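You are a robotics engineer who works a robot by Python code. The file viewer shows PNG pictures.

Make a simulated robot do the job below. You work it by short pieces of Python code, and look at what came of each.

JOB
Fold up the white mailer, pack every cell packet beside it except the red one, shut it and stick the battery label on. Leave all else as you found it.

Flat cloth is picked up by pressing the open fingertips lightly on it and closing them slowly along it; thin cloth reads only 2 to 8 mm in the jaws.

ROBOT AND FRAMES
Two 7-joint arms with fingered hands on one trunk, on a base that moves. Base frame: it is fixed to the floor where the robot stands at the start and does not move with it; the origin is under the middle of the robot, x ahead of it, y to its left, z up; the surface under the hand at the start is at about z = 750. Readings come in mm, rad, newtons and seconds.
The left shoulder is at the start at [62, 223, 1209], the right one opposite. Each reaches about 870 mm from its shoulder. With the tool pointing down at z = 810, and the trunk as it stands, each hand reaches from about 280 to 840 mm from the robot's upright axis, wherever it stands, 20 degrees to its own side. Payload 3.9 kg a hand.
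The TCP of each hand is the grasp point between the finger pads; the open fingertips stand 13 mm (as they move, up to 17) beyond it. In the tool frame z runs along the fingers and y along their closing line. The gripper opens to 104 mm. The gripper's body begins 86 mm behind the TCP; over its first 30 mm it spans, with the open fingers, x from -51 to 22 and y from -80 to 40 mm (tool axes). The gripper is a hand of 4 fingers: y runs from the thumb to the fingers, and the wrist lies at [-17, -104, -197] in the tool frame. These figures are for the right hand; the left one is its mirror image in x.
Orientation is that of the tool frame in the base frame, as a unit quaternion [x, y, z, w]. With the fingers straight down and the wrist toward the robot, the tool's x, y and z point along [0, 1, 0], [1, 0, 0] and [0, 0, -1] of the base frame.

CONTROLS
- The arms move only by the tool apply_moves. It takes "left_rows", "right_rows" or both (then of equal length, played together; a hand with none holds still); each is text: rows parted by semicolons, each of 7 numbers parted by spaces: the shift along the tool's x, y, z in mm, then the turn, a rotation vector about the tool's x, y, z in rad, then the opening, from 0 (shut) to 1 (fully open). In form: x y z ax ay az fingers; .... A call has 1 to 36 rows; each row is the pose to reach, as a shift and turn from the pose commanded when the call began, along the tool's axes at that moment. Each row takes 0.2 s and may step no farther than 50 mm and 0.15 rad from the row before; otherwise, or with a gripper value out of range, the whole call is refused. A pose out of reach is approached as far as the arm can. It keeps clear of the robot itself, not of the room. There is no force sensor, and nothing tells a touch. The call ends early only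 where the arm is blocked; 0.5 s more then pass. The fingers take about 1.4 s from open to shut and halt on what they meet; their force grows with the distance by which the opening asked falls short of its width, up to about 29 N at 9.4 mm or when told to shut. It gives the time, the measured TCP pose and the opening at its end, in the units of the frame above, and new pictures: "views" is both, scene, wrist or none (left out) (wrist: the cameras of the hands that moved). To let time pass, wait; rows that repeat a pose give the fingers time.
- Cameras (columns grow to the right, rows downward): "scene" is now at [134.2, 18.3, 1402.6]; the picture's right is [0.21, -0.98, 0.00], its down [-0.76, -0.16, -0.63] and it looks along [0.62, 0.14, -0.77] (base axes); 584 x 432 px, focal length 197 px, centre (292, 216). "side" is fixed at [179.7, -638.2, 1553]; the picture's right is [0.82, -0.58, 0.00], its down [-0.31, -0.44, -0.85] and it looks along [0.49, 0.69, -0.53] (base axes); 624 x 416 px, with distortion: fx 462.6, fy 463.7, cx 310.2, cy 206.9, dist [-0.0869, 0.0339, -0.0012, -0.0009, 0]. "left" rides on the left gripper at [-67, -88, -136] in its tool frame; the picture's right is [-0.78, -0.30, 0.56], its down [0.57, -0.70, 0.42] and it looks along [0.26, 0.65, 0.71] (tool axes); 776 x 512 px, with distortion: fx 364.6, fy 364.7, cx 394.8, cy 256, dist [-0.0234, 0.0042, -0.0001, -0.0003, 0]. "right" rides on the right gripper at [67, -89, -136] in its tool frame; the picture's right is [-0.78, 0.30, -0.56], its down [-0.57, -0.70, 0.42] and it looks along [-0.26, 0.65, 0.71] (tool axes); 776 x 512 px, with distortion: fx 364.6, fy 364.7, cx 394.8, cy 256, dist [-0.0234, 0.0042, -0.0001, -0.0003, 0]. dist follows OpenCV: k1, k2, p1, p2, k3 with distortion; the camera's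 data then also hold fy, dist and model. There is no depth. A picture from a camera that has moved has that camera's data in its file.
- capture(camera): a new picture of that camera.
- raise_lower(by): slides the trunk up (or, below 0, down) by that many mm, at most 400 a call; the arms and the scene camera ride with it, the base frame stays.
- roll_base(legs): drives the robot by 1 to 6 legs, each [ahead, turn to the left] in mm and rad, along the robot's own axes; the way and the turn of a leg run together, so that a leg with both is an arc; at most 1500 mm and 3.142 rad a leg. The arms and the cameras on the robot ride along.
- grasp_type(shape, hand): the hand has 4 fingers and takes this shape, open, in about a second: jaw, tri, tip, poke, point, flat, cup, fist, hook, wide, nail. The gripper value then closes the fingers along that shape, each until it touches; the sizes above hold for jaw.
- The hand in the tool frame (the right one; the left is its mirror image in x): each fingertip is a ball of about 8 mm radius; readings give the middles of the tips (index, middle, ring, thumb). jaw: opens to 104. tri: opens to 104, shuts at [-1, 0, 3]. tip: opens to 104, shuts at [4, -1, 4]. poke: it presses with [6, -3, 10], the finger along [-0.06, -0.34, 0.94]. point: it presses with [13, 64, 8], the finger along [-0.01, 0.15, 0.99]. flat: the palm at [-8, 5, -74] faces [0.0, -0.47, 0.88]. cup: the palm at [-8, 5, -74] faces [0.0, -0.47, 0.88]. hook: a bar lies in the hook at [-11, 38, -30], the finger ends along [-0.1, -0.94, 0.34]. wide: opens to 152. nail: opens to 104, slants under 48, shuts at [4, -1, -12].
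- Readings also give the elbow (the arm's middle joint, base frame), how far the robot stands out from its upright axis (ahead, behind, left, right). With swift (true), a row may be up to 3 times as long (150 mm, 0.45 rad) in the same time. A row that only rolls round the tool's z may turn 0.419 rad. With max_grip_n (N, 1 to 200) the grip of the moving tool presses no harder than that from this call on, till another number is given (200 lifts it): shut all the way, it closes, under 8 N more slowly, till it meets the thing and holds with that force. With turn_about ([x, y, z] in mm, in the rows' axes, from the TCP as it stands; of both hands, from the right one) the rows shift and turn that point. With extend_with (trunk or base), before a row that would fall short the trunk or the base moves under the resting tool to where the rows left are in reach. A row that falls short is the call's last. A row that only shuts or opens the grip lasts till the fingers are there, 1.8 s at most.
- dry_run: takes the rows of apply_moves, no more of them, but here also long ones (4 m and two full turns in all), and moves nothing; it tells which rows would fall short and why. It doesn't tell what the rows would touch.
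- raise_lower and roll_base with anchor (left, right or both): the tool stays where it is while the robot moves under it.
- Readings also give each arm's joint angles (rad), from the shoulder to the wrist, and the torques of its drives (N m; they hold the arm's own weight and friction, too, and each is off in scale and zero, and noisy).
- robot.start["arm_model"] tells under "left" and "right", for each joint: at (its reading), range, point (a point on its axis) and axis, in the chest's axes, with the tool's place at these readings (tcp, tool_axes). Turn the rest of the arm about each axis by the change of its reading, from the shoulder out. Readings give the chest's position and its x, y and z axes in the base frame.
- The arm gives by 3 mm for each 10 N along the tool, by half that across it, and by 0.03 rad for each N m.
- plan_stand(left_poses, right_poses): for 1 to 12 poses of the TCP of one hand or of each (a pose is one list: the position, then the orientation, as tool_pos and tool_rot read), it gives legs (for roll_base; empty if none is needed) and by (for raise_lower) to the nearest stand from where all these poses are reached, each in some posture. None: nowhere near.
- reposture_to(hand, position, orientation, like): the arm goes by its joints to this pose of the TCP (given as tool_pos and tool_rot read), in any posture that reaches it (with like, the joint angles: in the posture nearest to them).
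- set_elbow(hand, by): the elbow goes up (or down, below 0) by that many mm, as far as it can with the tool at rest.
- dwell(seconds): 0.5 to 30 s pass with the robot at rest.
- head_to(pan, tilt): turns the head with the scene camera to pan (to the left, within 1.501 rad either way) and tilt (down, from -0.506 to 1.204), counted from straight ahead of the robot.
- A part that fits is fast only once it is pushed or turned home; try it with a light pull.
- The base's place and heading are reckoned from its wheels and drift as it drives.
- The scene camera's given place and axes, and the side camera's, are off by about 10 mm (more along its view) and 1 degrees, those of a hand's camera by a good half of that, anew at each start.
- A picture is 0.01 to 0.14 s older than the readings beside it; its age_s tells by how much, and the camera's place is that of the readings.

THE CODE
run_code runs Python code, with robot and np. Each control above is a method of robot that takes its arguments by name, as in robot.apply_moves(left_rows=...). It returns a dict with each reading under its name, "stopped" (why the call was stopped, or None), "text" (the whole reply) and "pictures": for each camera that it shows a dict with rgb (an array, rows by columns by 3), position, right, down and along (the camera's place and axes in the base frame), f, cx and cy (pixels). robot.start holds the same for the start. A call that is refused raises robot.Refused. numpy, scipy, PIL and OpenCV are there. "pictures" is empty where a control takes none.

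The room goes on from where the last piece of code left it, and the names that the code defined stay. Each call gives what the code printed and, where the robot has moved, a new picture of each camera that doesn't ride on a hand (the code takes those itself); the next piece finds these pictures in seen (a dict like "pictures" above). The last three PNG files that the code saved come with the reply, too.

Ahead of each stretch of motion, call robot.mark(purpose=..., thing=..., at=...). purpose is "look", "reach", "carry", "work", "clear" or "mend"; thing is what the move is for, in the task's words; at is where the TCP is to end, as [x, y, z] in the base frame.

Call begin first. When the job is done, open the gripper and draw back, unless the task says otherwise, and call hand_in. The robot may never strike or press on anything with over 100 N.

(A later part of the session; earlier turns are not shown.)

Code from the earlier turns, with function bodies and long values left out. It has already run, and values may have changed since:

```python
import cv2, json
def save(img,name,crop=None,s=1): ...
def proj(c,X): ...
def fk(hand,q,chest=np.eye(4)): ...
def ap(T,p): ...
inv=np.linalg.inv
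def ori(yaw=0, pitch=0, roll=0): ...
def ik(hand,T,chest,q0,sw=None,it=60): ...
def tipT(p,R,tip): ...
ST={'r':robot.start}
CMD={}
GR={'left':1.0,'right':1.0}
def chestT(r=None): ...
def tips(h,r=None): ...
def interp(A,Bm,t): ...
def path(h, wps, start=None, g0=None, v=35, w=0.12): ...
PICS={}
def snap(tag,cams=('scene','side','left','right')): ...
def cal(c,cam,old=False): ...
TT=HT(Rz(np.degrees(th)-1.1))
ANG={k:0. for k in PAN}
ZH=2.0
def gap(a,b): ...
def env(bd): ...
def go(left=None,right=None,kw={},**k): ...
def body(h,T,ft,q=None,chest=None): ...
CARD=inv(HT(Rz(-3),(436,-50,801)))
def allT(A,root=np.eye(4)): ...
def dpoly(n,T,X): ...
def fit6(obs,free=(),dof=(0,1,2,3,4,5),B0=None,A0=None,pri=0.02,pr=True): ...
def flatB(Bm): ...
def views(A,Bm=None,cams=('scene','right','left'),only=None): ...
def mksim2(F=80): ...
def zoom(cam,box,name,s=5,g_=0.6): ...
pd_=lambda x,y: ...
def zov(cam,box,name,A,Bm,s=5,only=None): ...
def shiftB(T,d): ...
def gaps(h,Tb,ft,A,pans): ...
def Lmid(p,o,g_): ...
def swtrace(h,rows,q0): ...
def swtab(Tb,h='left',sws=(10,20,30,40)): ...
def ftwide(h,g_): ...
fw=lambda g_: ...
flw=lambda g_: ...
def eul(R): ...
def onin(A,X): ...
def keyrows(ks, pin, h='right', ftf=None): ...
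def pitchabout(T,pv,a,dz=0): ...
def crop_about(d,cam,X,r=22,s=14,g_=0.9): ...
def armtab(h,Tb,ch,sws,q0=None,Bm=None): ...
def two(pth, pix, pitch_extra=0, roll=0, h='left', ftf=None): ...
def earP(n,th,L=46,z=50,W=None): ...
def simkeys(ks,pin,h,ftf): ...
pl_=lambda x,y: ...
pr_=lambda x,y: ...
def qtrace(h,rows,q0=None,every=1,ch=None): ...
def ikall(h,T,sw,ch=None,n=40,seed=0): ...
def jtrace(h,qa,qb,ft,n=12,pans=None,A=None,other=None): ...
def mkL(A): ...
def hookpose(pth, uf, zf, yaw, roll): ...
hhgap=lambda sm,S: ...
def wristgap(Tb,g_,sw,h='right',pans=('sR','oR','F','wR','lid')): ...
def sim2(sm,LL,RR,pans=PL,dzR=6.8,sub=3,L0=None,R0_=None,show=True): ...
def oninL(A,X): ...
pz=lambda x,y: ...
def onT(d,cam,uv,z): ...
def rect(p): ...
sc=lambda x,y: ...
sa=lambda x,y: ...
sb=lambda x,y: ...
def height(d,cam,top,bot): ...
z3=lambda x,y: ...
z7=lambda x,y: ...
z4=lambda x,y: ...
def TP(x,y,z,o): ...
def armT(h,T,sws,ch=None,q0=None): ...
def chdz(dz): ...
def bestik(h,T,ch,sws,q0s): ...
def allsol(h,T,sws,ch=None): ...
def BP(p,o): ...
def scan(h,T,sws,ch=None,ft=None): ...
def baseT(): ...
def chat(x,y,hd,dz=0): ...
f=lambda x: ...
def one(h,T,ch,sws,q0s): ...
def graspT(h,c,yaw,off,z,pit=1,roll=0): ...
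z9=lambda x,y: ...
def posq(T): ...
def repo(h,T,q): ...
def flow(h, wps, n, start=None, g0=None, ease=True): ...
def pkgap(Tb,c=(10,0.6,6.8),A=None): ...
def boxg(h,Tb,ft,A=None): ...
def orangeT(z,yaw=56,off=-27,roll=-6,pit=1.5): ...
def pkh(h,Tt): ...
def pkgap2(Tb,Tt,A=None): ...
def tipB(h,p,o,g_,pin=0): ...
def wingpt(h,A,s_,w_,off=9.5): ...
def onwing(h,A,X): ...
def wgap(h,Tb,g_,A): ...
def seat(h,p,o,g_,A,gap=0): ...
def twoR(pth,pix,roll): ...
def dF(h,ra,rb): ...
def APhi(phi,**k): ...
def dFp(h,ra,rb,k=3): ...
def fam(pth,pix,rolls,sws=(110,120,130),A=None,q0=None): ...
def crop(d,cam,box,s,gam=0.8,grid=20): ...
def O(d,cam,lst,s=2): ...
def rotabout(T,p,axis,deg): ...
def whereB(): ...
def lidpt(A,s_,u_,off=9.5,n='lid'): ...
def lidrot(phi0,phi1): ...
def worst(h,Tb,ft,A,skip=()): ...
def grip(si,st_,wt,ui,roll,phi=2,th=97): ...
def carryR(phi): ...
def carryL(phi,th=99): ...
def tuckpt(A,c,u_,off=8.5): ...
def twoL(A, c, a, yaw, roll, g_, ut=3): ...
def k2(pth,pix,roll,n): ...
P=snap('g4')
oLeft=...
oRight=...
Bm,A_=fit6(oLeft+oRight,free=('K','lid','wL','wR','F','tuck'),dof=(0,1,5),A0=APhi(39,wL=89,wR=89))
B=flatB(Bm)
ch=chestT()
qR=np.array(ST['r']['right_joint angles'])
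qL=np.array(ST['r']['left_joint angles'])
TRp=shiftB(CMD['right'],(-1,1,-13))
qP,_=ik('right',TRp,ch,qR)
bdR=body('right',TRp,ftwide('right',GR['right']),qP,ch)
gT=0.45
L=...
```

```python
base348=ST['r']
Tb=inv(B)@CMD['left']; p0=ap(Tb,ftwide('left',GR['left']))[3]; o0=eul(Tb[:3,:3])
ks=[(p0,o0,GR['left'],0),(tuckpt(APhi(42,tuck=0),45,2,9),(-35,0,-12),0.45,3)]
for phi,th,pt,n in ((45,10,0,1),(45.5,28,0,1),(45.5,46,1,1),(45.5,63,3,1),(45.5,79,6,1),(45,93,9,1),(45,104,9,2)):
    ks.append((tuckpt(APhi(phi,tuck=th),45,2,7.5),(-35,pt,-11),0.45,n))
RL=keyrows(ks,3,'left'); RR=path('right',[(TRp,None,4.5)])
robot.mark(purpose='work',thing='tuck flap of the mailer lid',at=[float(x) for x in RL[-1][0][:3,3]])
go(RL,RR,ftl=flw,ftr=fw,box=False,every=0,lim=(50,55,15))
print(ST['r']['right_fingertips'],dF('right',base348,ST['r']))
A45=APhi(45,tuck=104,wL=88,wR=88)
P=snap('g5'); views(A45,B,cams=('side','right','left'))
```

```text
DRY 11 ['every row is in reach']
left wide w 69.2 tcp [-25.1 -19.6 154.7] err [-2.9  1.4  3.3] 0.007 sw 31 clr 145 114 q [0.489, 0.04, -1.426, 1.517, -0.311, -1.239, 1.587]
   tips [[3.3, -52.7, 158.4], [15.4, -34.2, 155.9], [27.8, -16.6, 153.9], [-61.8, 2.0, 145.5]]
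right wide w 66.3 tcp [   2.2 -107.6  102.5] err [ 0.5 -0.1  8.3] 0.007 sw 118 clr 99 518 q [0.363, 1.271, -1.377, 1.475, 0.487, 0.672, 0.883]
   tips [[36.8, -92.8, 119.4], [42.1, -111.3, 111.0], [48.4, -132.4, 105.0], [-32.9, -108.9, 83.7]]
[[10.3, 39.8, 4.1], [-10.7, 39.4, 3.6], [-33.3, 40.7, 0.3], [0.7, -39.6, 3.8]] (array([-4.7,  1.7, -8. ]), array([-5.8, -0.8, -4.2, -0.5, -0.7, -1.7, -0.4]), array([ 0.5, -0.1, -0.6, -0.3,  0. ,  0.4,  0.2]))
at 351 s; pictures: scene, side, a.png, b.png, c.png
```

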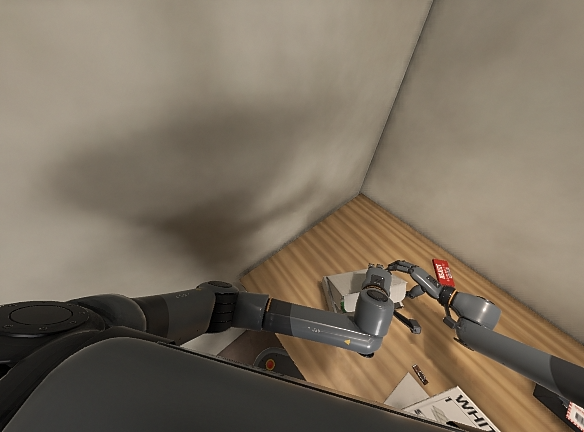

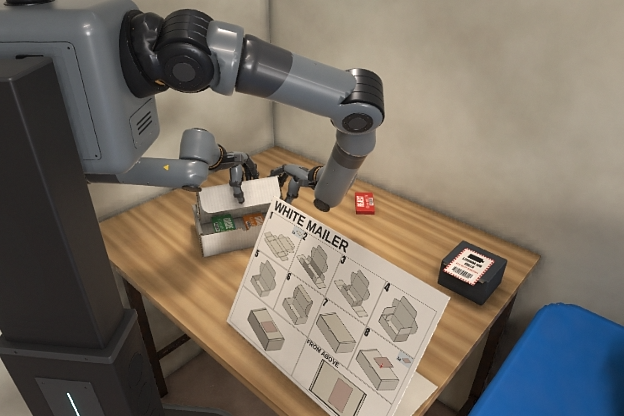

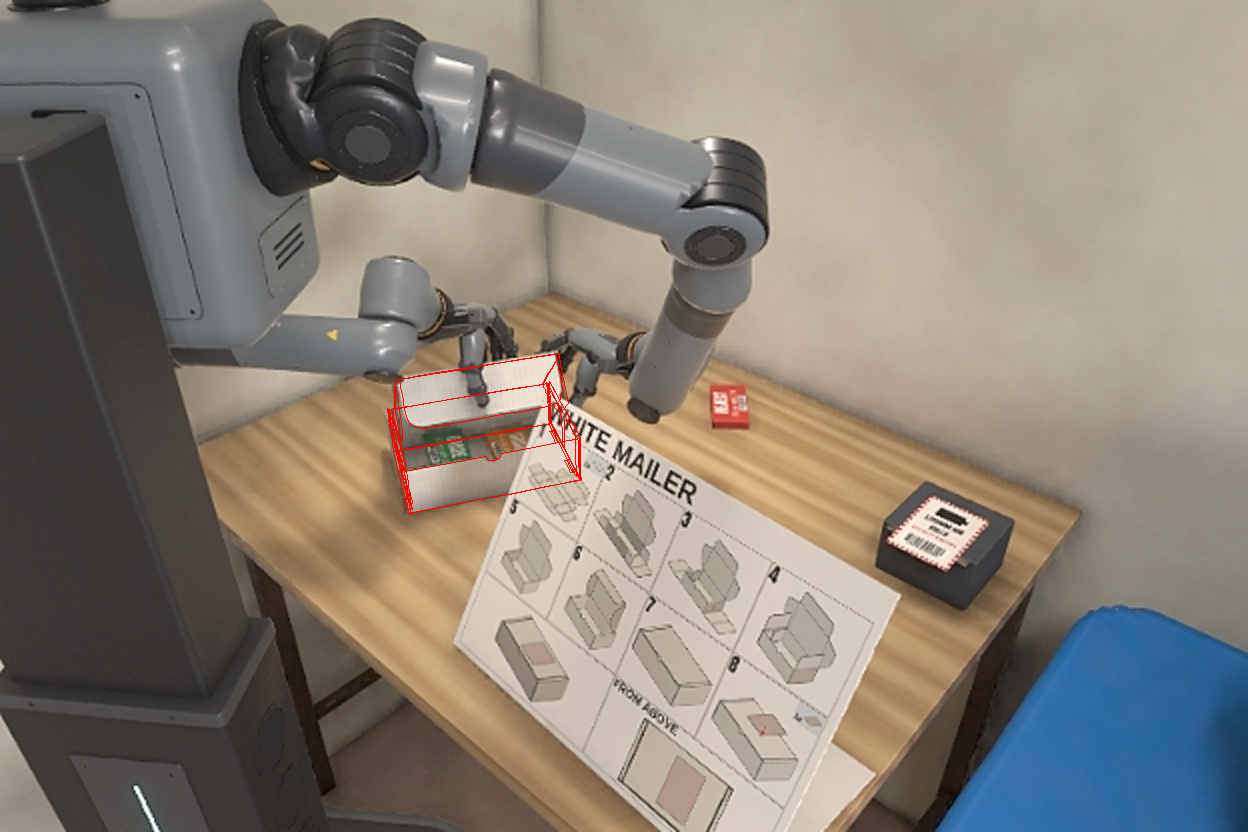

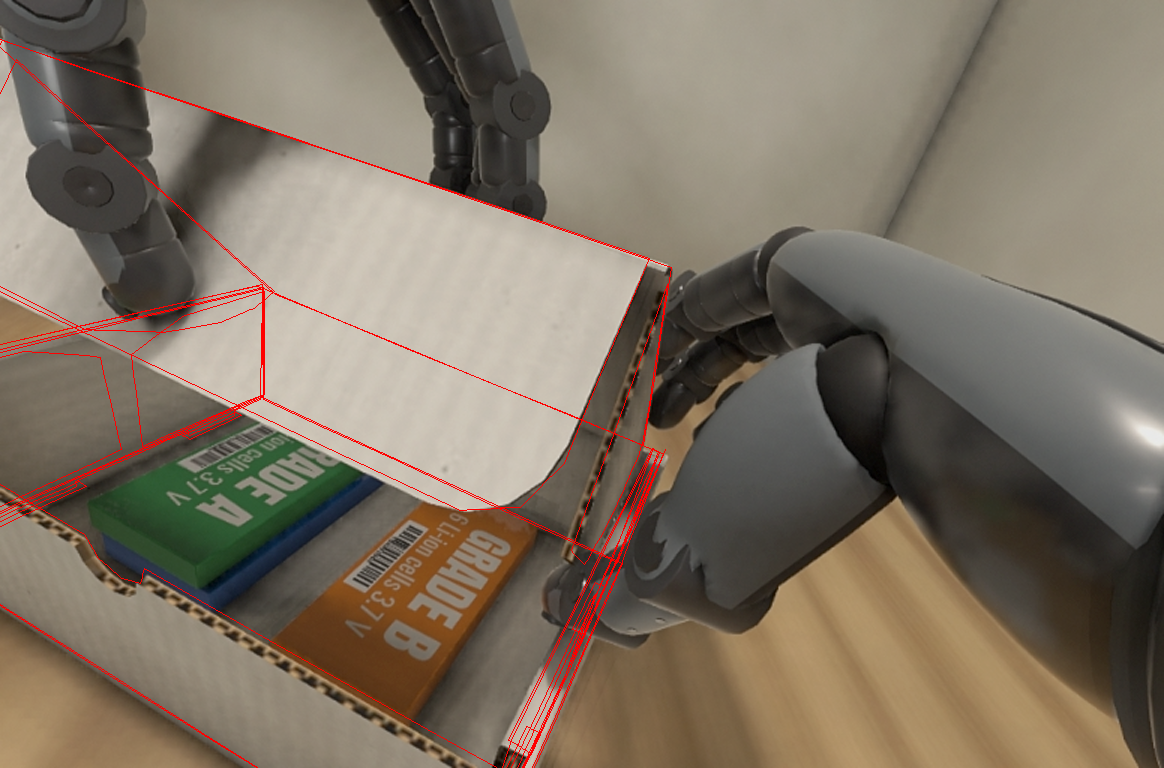

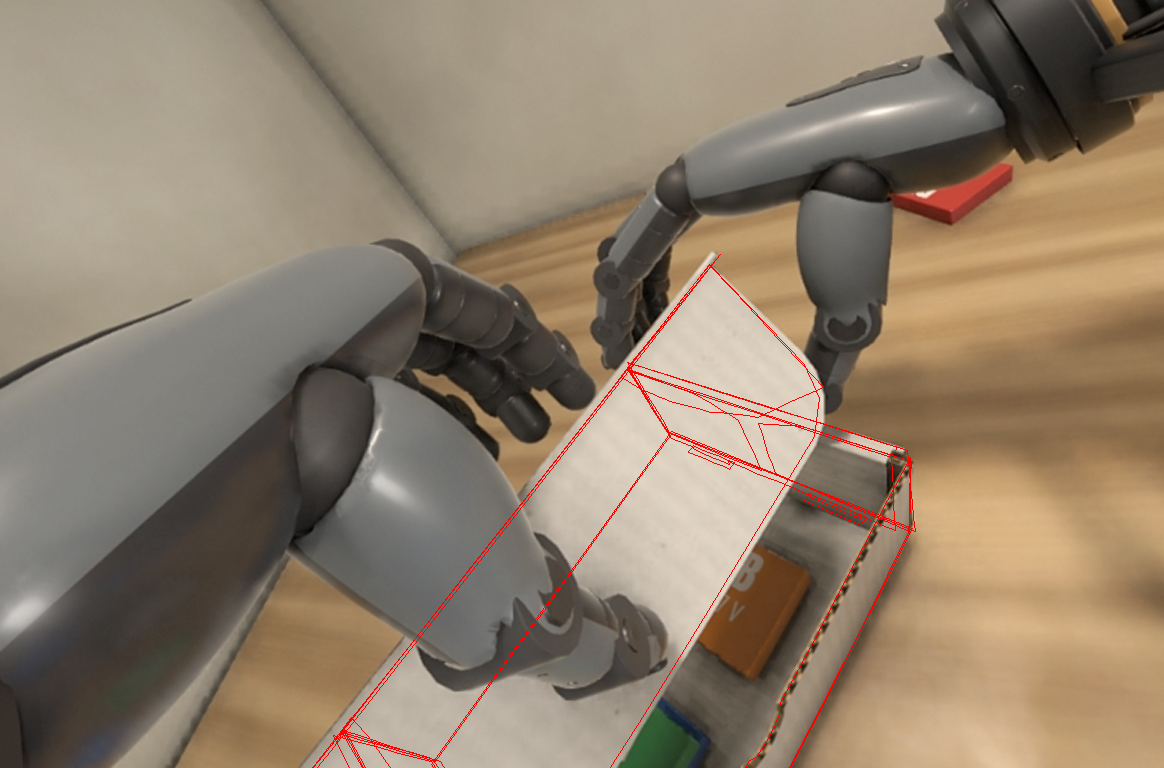

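```python
def poseL(phi,th,c=46,gapf=5.5,yaw=-35,roll=-10,g_=0.45,ut=1,off=7.0):
    A=APhi(phi,tuck=th,wL=88,wR=88); pth=tuckpt(A,c,ut,off)
    def f(p):
        Tb=tipT(pth,ori(yaw,p,roll),ftwide('left',g_)[3]); L=dpoly('lid',allT(A)['lid'],ap(Tb,ftwide('left',g_))[:3])[1]; return (ZH-L[:,2]).min()-gapf
    from scipy.optimize import brentq
    p=brentq(f,-30,70); return tipT(pth,ori(yaw,p,roll),ftwide('left',g_)[3]),p,A
errL=np.array([-2.0,1.0,2.5])   # the arm stands this far from its command under the flap's push
RL=[]
for phi,th in ((45,107),(45,109),(45,109),(45,109),(47,109),(51,109),(55,109),(58,108),(60,108)):
    Tb,p,A=poseL(phi,th); Tb[:3,3]-=errL; RL.append((B@Tb,0.45)); 
print(round(p,1),ap(allT(A)['tuck'],np.array([360,0,ZH])),ap(Tb,ftwide('left',.45)).round(0).tolist())
gRr=GR['right']
RR=[(CMD['right'],gRr),(shiftB(CMD['right'],(0,0,4)),gRr),(shiftB(CMD['right'],(0,-2,9)),gRr),(shiftB(CMD['right'],(0,-16,12)),gRr),(shiftB(CMD['right'],(0,-36,20)),gRr),(shiftB(CMD['right'],(0,-48,26)),gRr)]
robot.mark(purpose='work',thing='lid of the mailer, tuck flap toward the front wall',at=[float(x) for x in RL[-1][0][:3,3]])
go(RL,RR,ftl=flw,ftr=fw,box=False,every=0,lim=(50,55,15))
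P=snap('g6'); views(A,B,cams=('side','right','left'))
```

```text
15.4 [-65.8   0.   81.9] [[-3.0, -53.0, 123.0], [10.0, -36.0, 119.0], [22.0, -17.0, 119.0], [-66.0, 0.0, 100.0]]
DRY 9 ['every row is in reach']
left wide w 69.3 tcp [-33.3 -21.5 115.5] err [-2.1  0.2  1.4] 0.003 sw 30 clr 128 131 q [0.452, 0.005, -1.522, 1.349, -0.515, -1.175, 1.765]
   tips [[-3.1, -53.5, 125.2], [6.9, -34.9, 120.2], [16.5, -14.8, 118.9], [-68.8, -1.8, 102.2]]
right wide w 67.1 tcp [  -0.1 -154.8  120.3] err [-1.8  0.7  0.1] 0.004 sw 121 clr 132 541 q [0.424, 1.306, -1.417, 1.37, 0.442, 0.78, 0.988]
   tips [[34.6, -140.0, 137.1], [39.9, -158.5, 128.8], [45.3, -179.3, 122.3], [-36.5, -157.5, 102.1]]
at 354 s; pictures: scene, side, a.png, b.png, c.png
```

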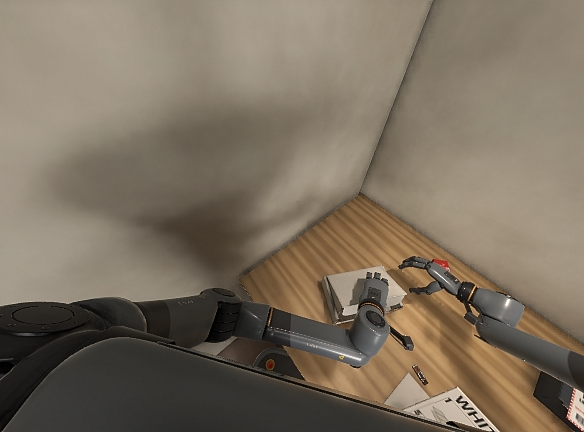

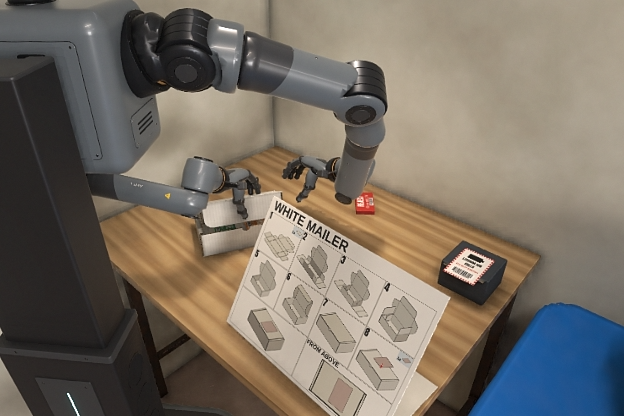

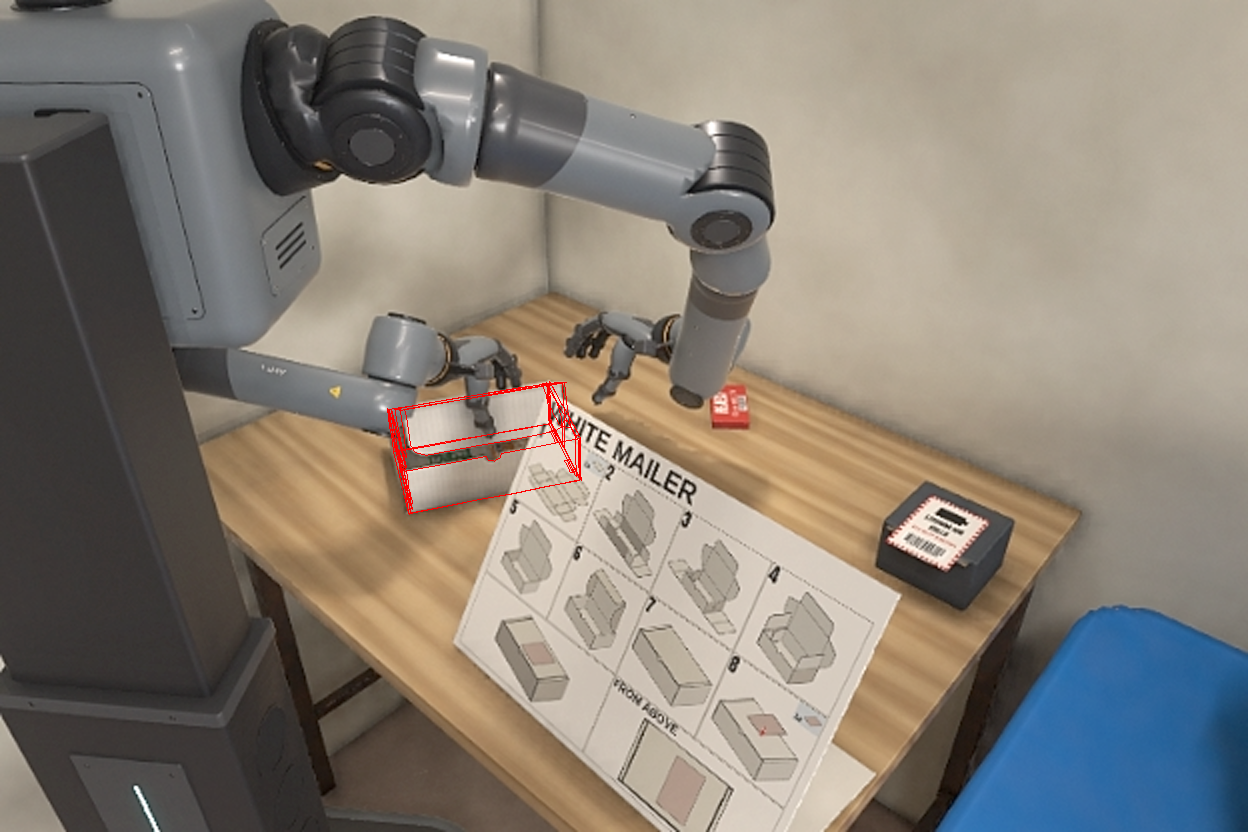

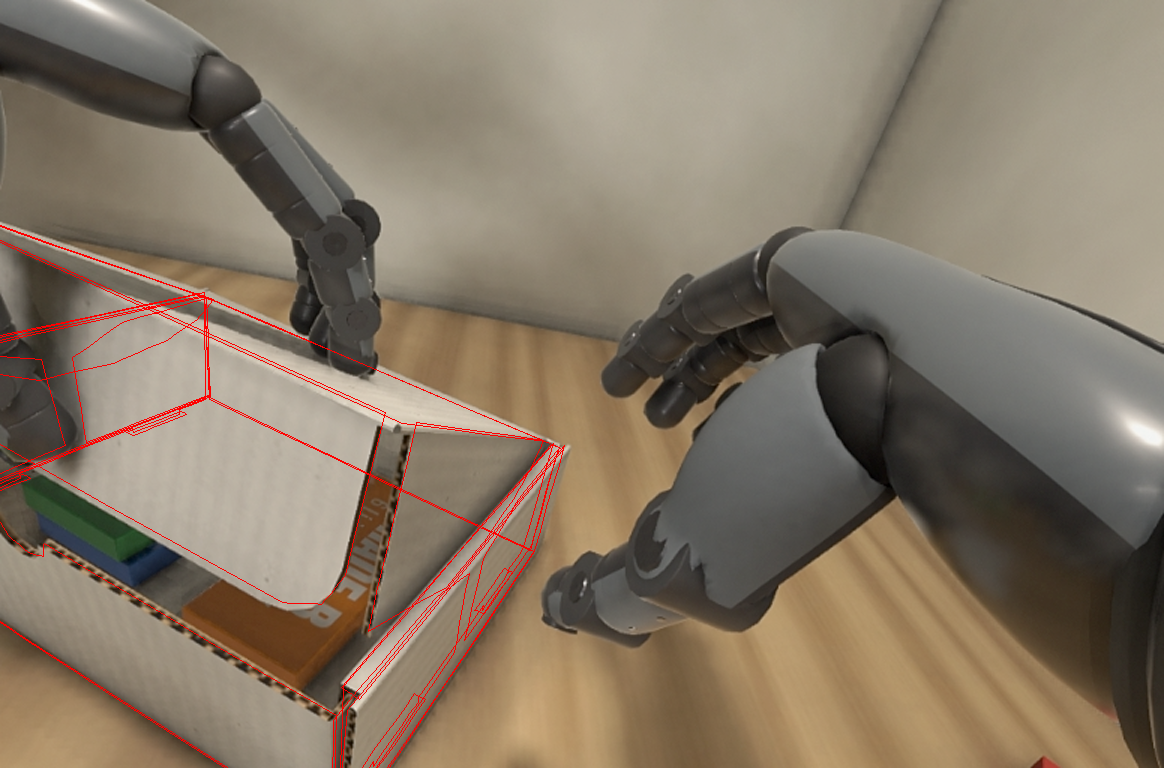

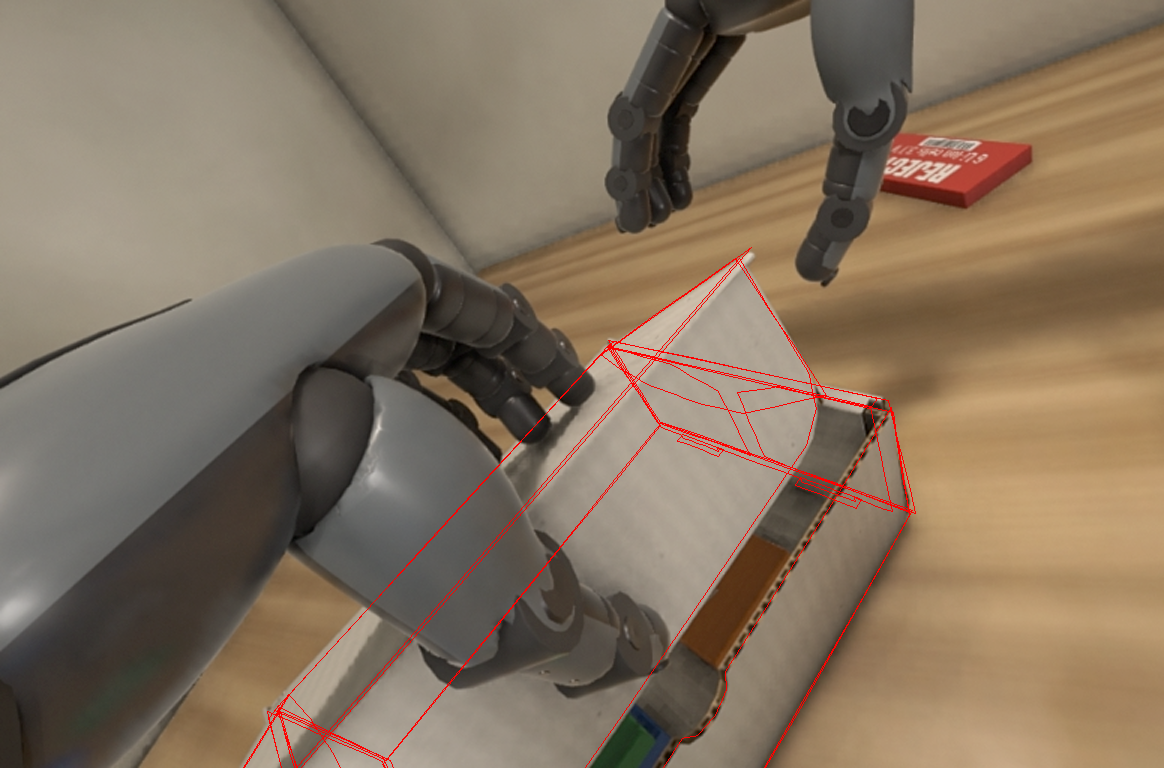

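```python
RL=[]
for phi,th in ((63,107),(66,106),(68,105)):
    Tb,p,A=poseL(phi,th,c=45); Tb[:3,3]-=errL*0.8; RL.append((B@Tb,0.45))
X=ap(Tb,ftwide('left',.45)); print(round(p,1),X.round(0).tolist(),ap(allT(A)['tuck'],np.array([360,0,ZH])))
ks=[(X[0],(-35,p,-10),0.45,0),(lidpt(APhi(73),101,-51,4.5),(-35,13,-9),0.45,1),(lidpt(APhi(79),106,-48,4.5),(-35,6,-8),0.45,1),(lidpt(APhi(86),109,-46,4.5),(-35,0,-7),0.45,2),(lidpt(APhi(92.5),110,-45,4.5),(-35,-3,-6),0.45,3)]
R2=keyrows(ks,0,'left'); RL+=R2+[R2[-1]]
for T,g_ in R2: print(ap(inv(B)@T,ftwide('left',g_)).round(0).tolist())
robot.mark(purpose='work',thing='lid of the mailer, pressed shut',at=[float(x) for x in RL[-1][0][:3,3]])
b0=ST['r']
go(RL,None,ftl=flw,ftr=fw,box=False,every=0,lim=(50,55,15))
print(ST['r']['left_fingertips'],ST['r']['left_joint torques'],b0['left_joint torques'])
A90=APhi(90,tuck=88,wL=88,wR=88)
P=snap('g7'); views(A90,B,cams=('side','right','left'),only=('lid','F','sL','sR','oR','oL'))
```

```text
20.3 [[-9.0, -50.0, 112.0], [3.0, -33.0, 108.0], [15.0, -14.0, 108.0], [-72.0, 0.0, 82.0]] [-69.2   0.   62.4]
[[-20.0, -51.0, 106.0], [-7.0, -34.0, 103.0], [5.0, -15.0, 104.0], [-84.0, 3.0, 88.0]]
[[-28.0, -48.0, 97.0], [-15.0, -31.0, 94.0], [-2.0, -12.0, 95.0], [-92.0, 8.0, 89.0]]
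[[-30.0, -47.0, 91.0], [-18.0, -30.0, 88.0], [-5.0, -11.0, 89.0], [-94.0, 10.0, 87.0]]
[[-33.0, -46.0, 85.0], [-20.0, -29.0, 82.0], [-7.0, -11.0, 83.0], [-97.0, 11.0, 85.0]]
[[-33.0, -46.0, 80.0], [-21.0, -29.0, 78.0], [-8.0, -10.0, 79.0], [-97.0, 12.0, 82.0]]
[[-34.0, -45.0, 76.0], [-21.0, -28.0, 74.0], [-8.0, -10.0, 75.0], [-97.0, 12.0, 80.0]]
[[-34.0, -45.0, 72.0], [-22.0, -28.0, 70.0], [-9.0, -10.0, 72.0], [-98.0, 13.0, 77.0]]
DRY 11 ['every row is in reach']
left wide w 68.8 tcp [-61.1 -13.4  83.4] err [ 1.  -1.   6.2] 0.026 sw 40 clr 117 125 q [0.611, -0.047, -1.585, 1.333, -0.045, -1.248, 1.663]
   tips [[-32.6, -47.4, 79.4], [-19.8, -29.2, 78.2], [-8.2, -11.4, 78.3], [-96.7, 11.0, 80.9]]
[[-11.0, 42.9, 4.0], [11.2, 42.9, 3.0], [32.3, 42.2, 0.8], [-0.2, -43.1, 3.7]] [2.61, -3.97, 0.31, 2.7, 1.98, 0.57, 0.11] [7.68, -5.44, 4.09, 4.4, -1.07, -0.34, 0.02]
at 357 s; pictures: scene, side, a.png, b.png, c.png
```

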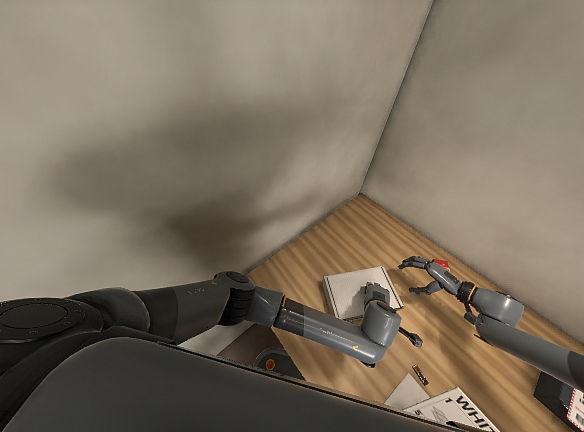

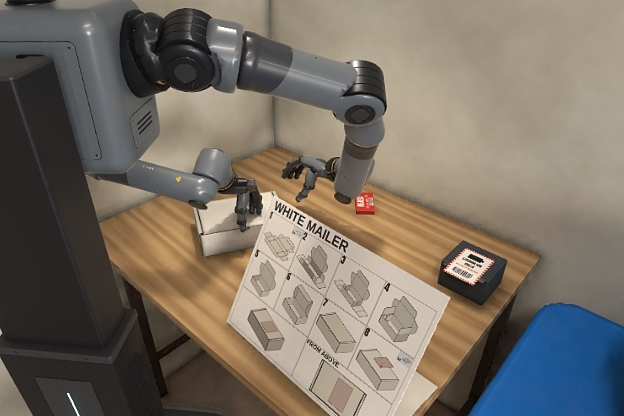

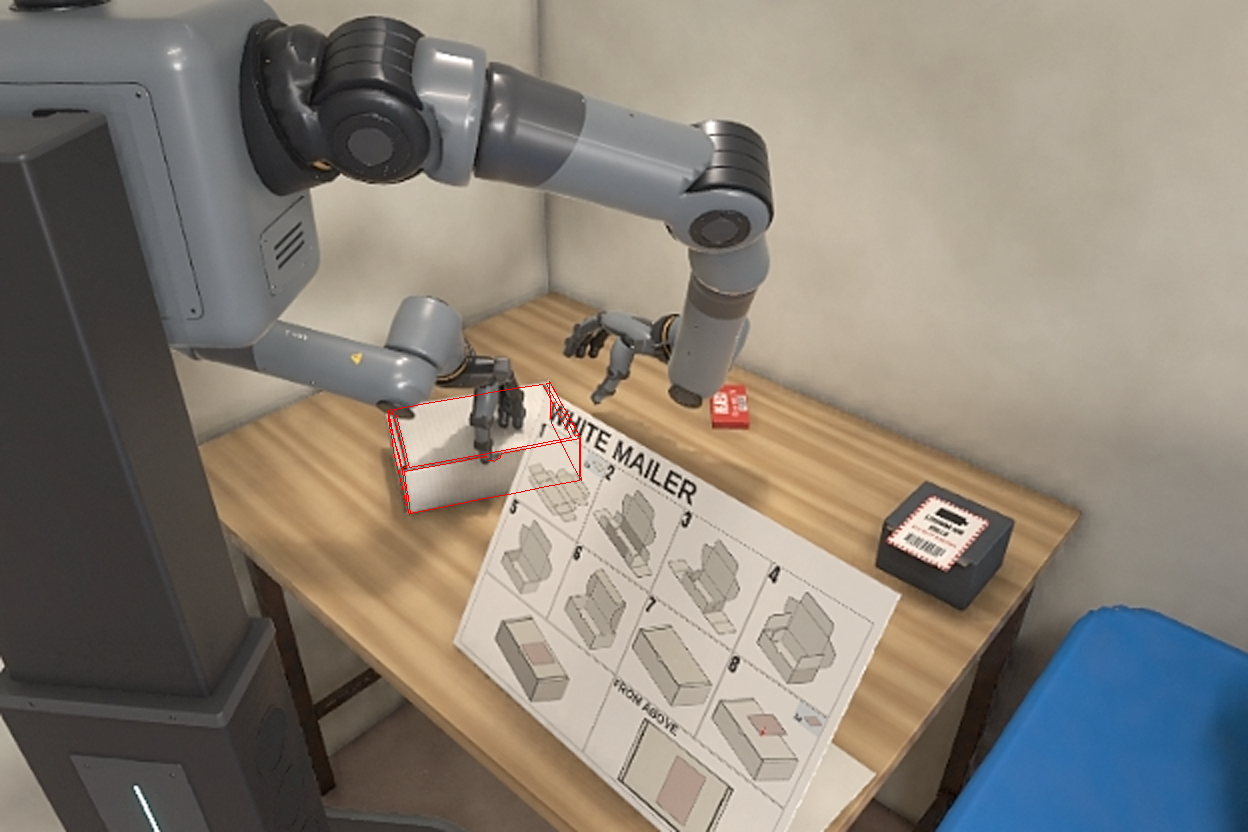

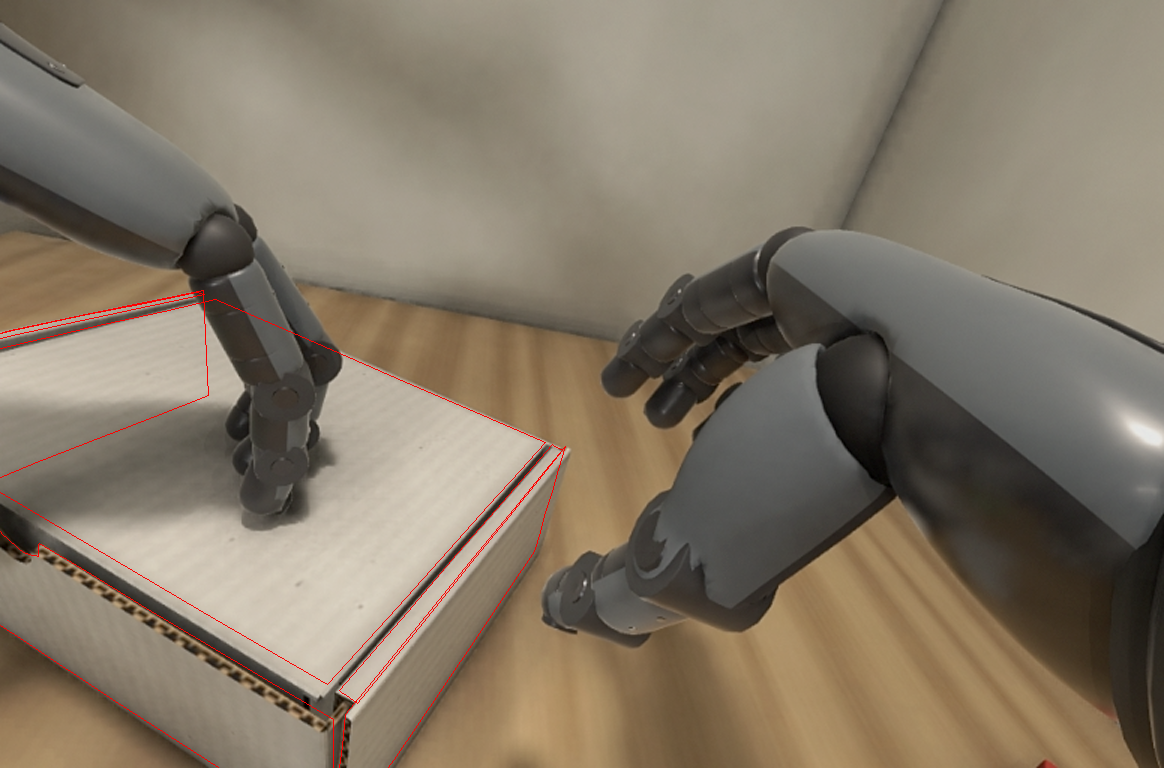

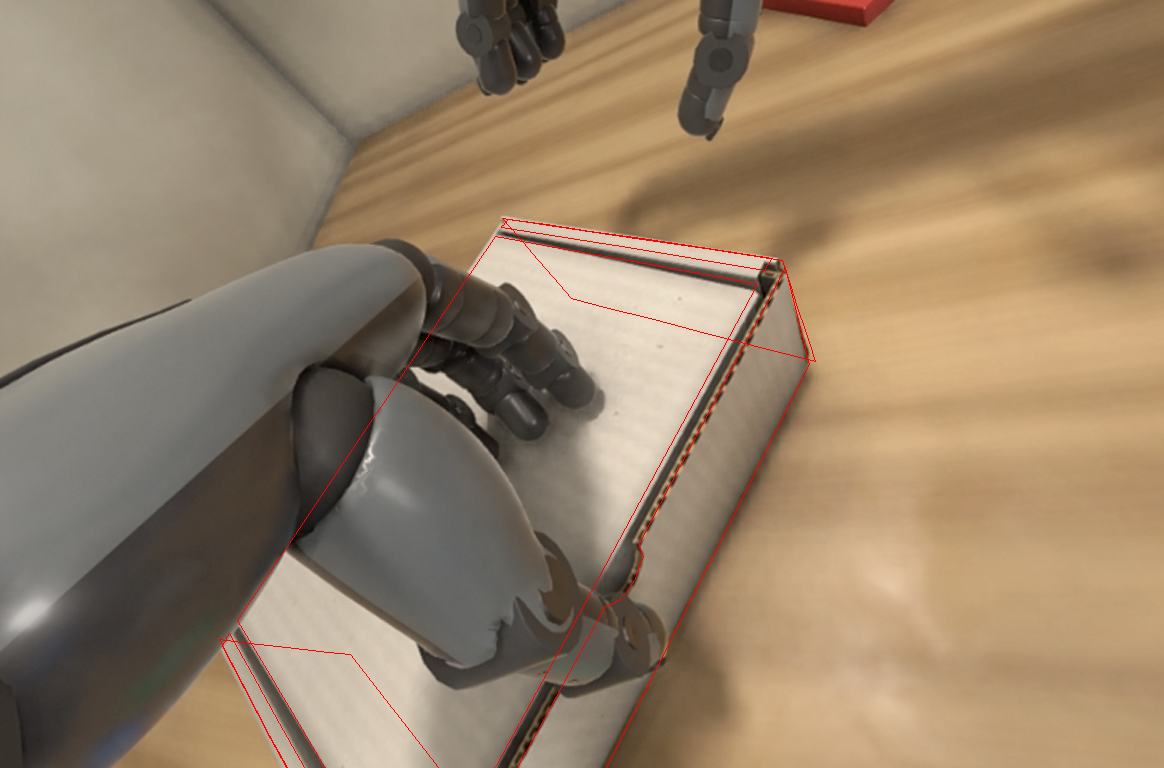

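```python
print([(k,PICS[k]['r']['clock'] if 'r' in PICS[k] else None) for k in list(PICS)[:14]])
# average all side pictures since the card last moved, for less grain
ks=[k for k in PICS if 'side' in PICS[k] and 'r' in PICS[k] and PICS[k]['r']['clock']>300]
avg=np.mean([PICS[k]['side']['rgb'].astype(float) for k in ks],0); print(len(ks))
SIDEAVG=avg
im=cv2.resize(avg[190:416,220:460].astype(np.float32),None,fx=5.5,fy=5.5,interpolation=cv2.INTER_LANCZOS4); save(np.clip(im,0,255).astype(np.uint8),'a.png')
im=cv2.resize(avg[232:312,430:516].astype(np.float32),None,fx=12,fy=12,interpolation=cv2.INTER_LANCZOS4); save(np.clip(255*(np.clip(im,0,255)/255)**0.7,0,255).astype(np.uint8),'b.png')
k0=list(PICS)[0]; save(cv2.resize(PICS[k0]['scene']['rgb'],None,fx=2.5,fy=2.5,interpolation=cv2.INTER_CUBIC),'c.png')
```

```text
[('s0', 99.6), ('s1', 3.4), ('s2', 7.1), ('s3', 11.5), ('s4', 15.7), ('s5', 18.5), ('s6', 19.6), ('s7', 21.8), ('s8', 23.9), ('s9', 25.6), ('s10', 29.1), ('s11', 31.1), ('s12', 36.7), ('s13', 42.0)]
22
at 357 s; pictures: a.png, b.png, c.png
```

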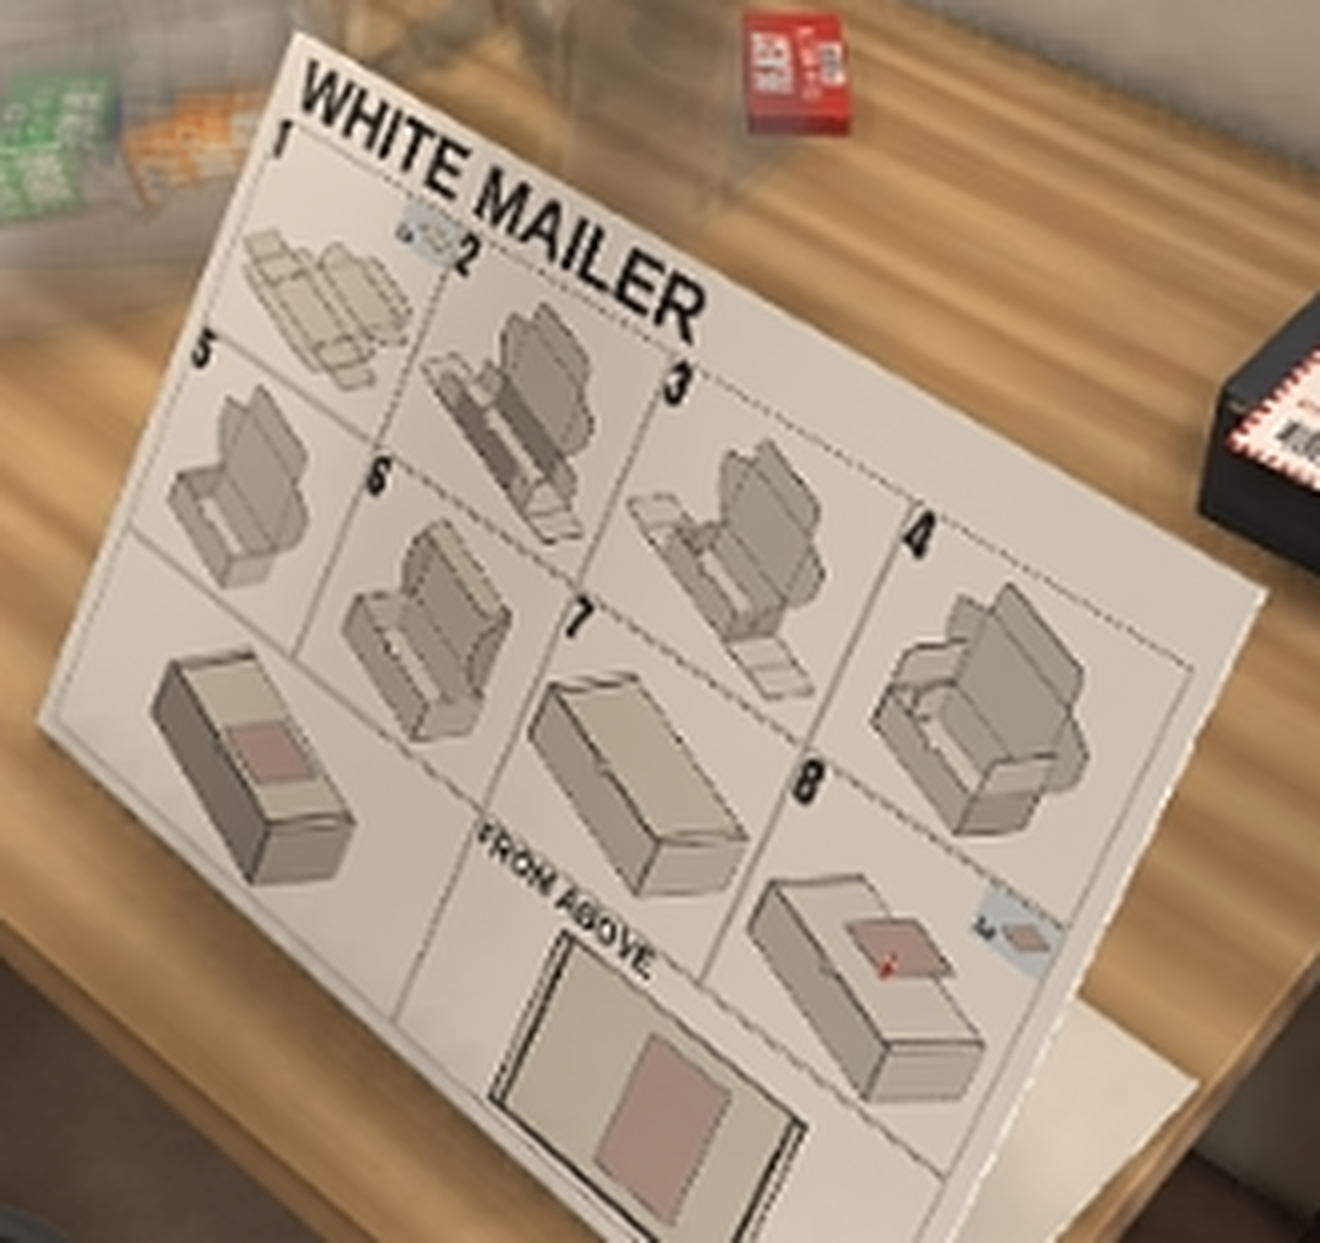

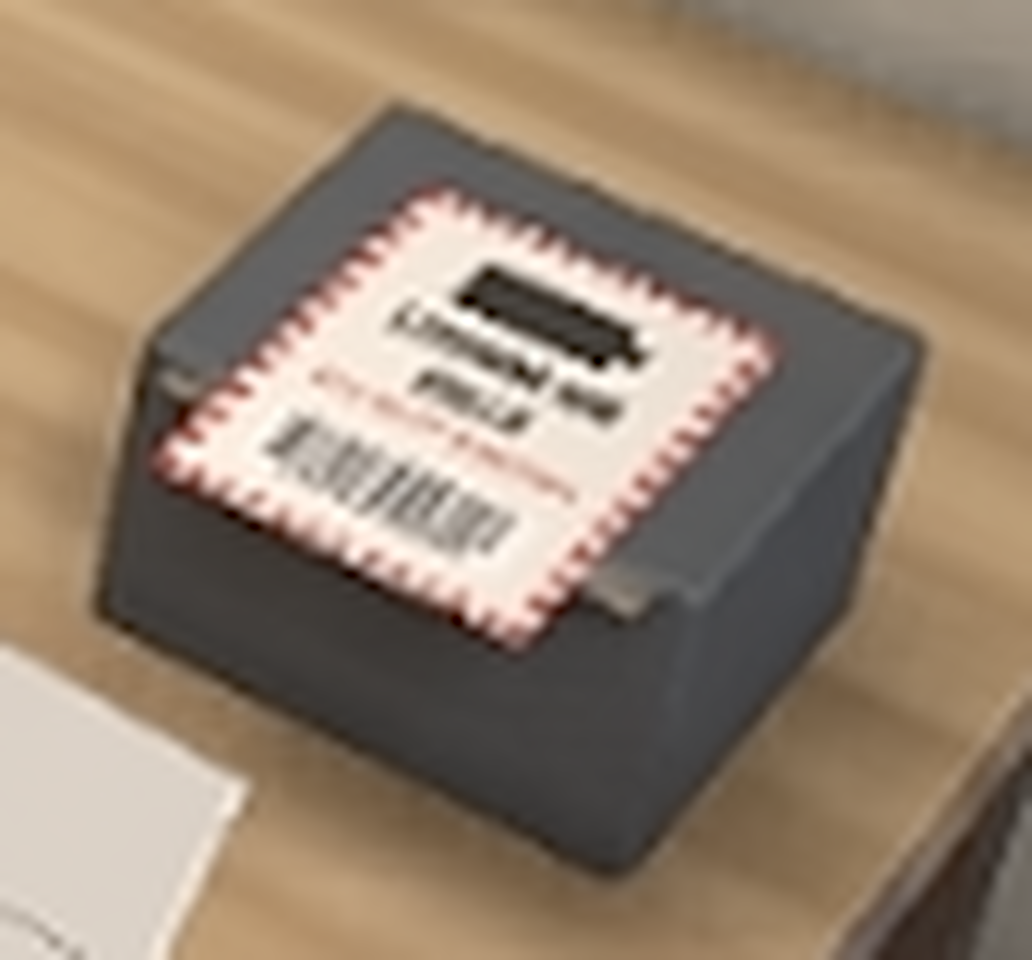

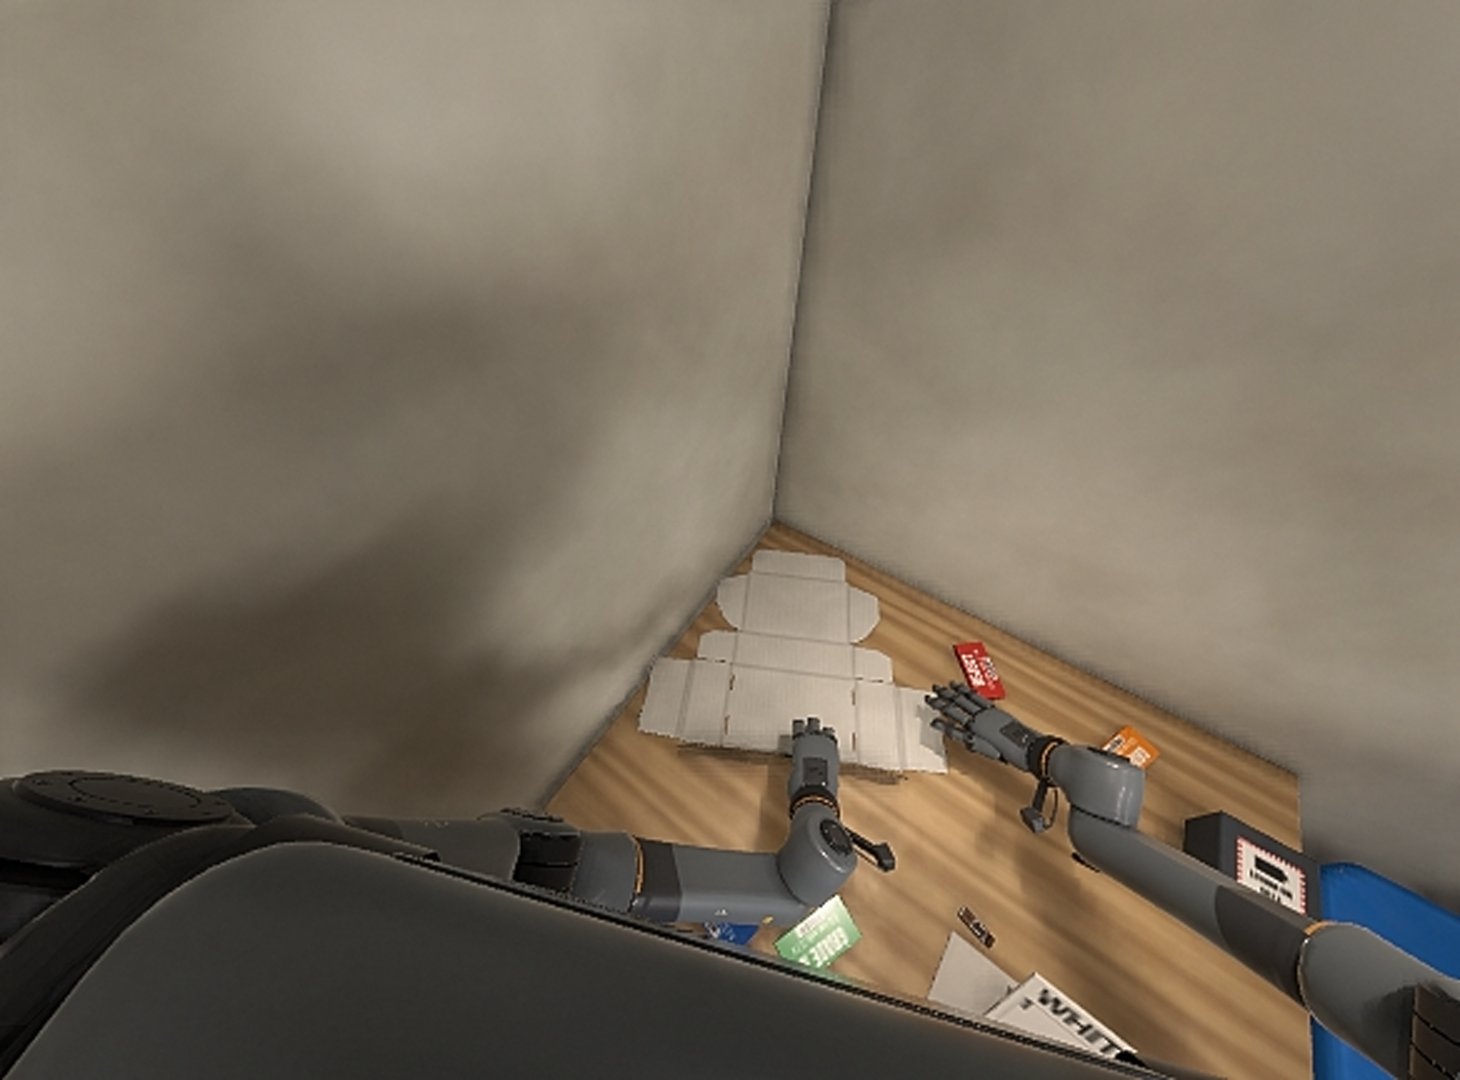

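```python
c=cal(P['side'],'side'); print({k:(v if np.ndim(v)<2 else np.shape(v)) for k,v in c.items()}); print(CARD)
CI=TT@inv(CARD)
def cardpts(s,y,dn=0):
    Lc_=np.hypot(150,264); t=np.array([150,264])/Lc_
    return ap(CI,np.c_[s*t[0]+dn*t[1],y,s*t[1]-dn*t[0]])
def rectcard(img,c,s0=-20,s1=330,y0=20,y1=-450,k=3):
    ys=np.arange(y0,y1,-1/k); ss=np.arange(s1,s0,-1/k); Y,S=np.meshgrid(ys,ss)
    uv=proj(c,cardpts(S.ravel(),Y.ravel())).reshape(*S.shape,2).astype(np.float32)
    return np.clip(cv2.remap(img.astype(np.float32),uv[...,0],uv[...,1],cv2.INTER_CUBIC),0,255).astype(np.uint8)
print(proj(c,cardpts(np.array([0,303.6,303.6]),np.array([0,0,-420.]))))
save(rectcard(SIDEAVG,c),'a.png')
print(list(robot.start['pictures']))
save(cv2.resize(robot.start['pictures']['scene']['rgb'],None,fx=2.6,fy=2.6,interpolation=cv2.INTER_CUBIC),'b.png')
```

```text
{'position': array([ 159.4, -648.7, 1558.7]), 'right': array([ 0.8, -0.6,  0. ]), 'down': array([-0.3, -0.4, -0.8]), 'along': array([ 0.5,  0.7, -0.5]), 'f': 462.6, 'cx': 310.2, 'cy': 206.9, 'fy': 463.7, 'dist': array([-0.1,  0. , -0. , -0. ,  0. ]), 'model': 'radial', 'age_s': 0.094, 'rgb': (416, 624, 3)}
[[   1.    -0.1    0.  -438. ]
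 [   0.1    1.     0.    27.1]
 [   0.     0.     1.  -801. ]
 [   0.     0.     0.     1. ]]
[[226.1 323.4]
 [273.1 195.8]
 [451.1 296.8]]
['scene', 'right', 'left', 'side']
at 357 s; pictures: a.png, b.png
```

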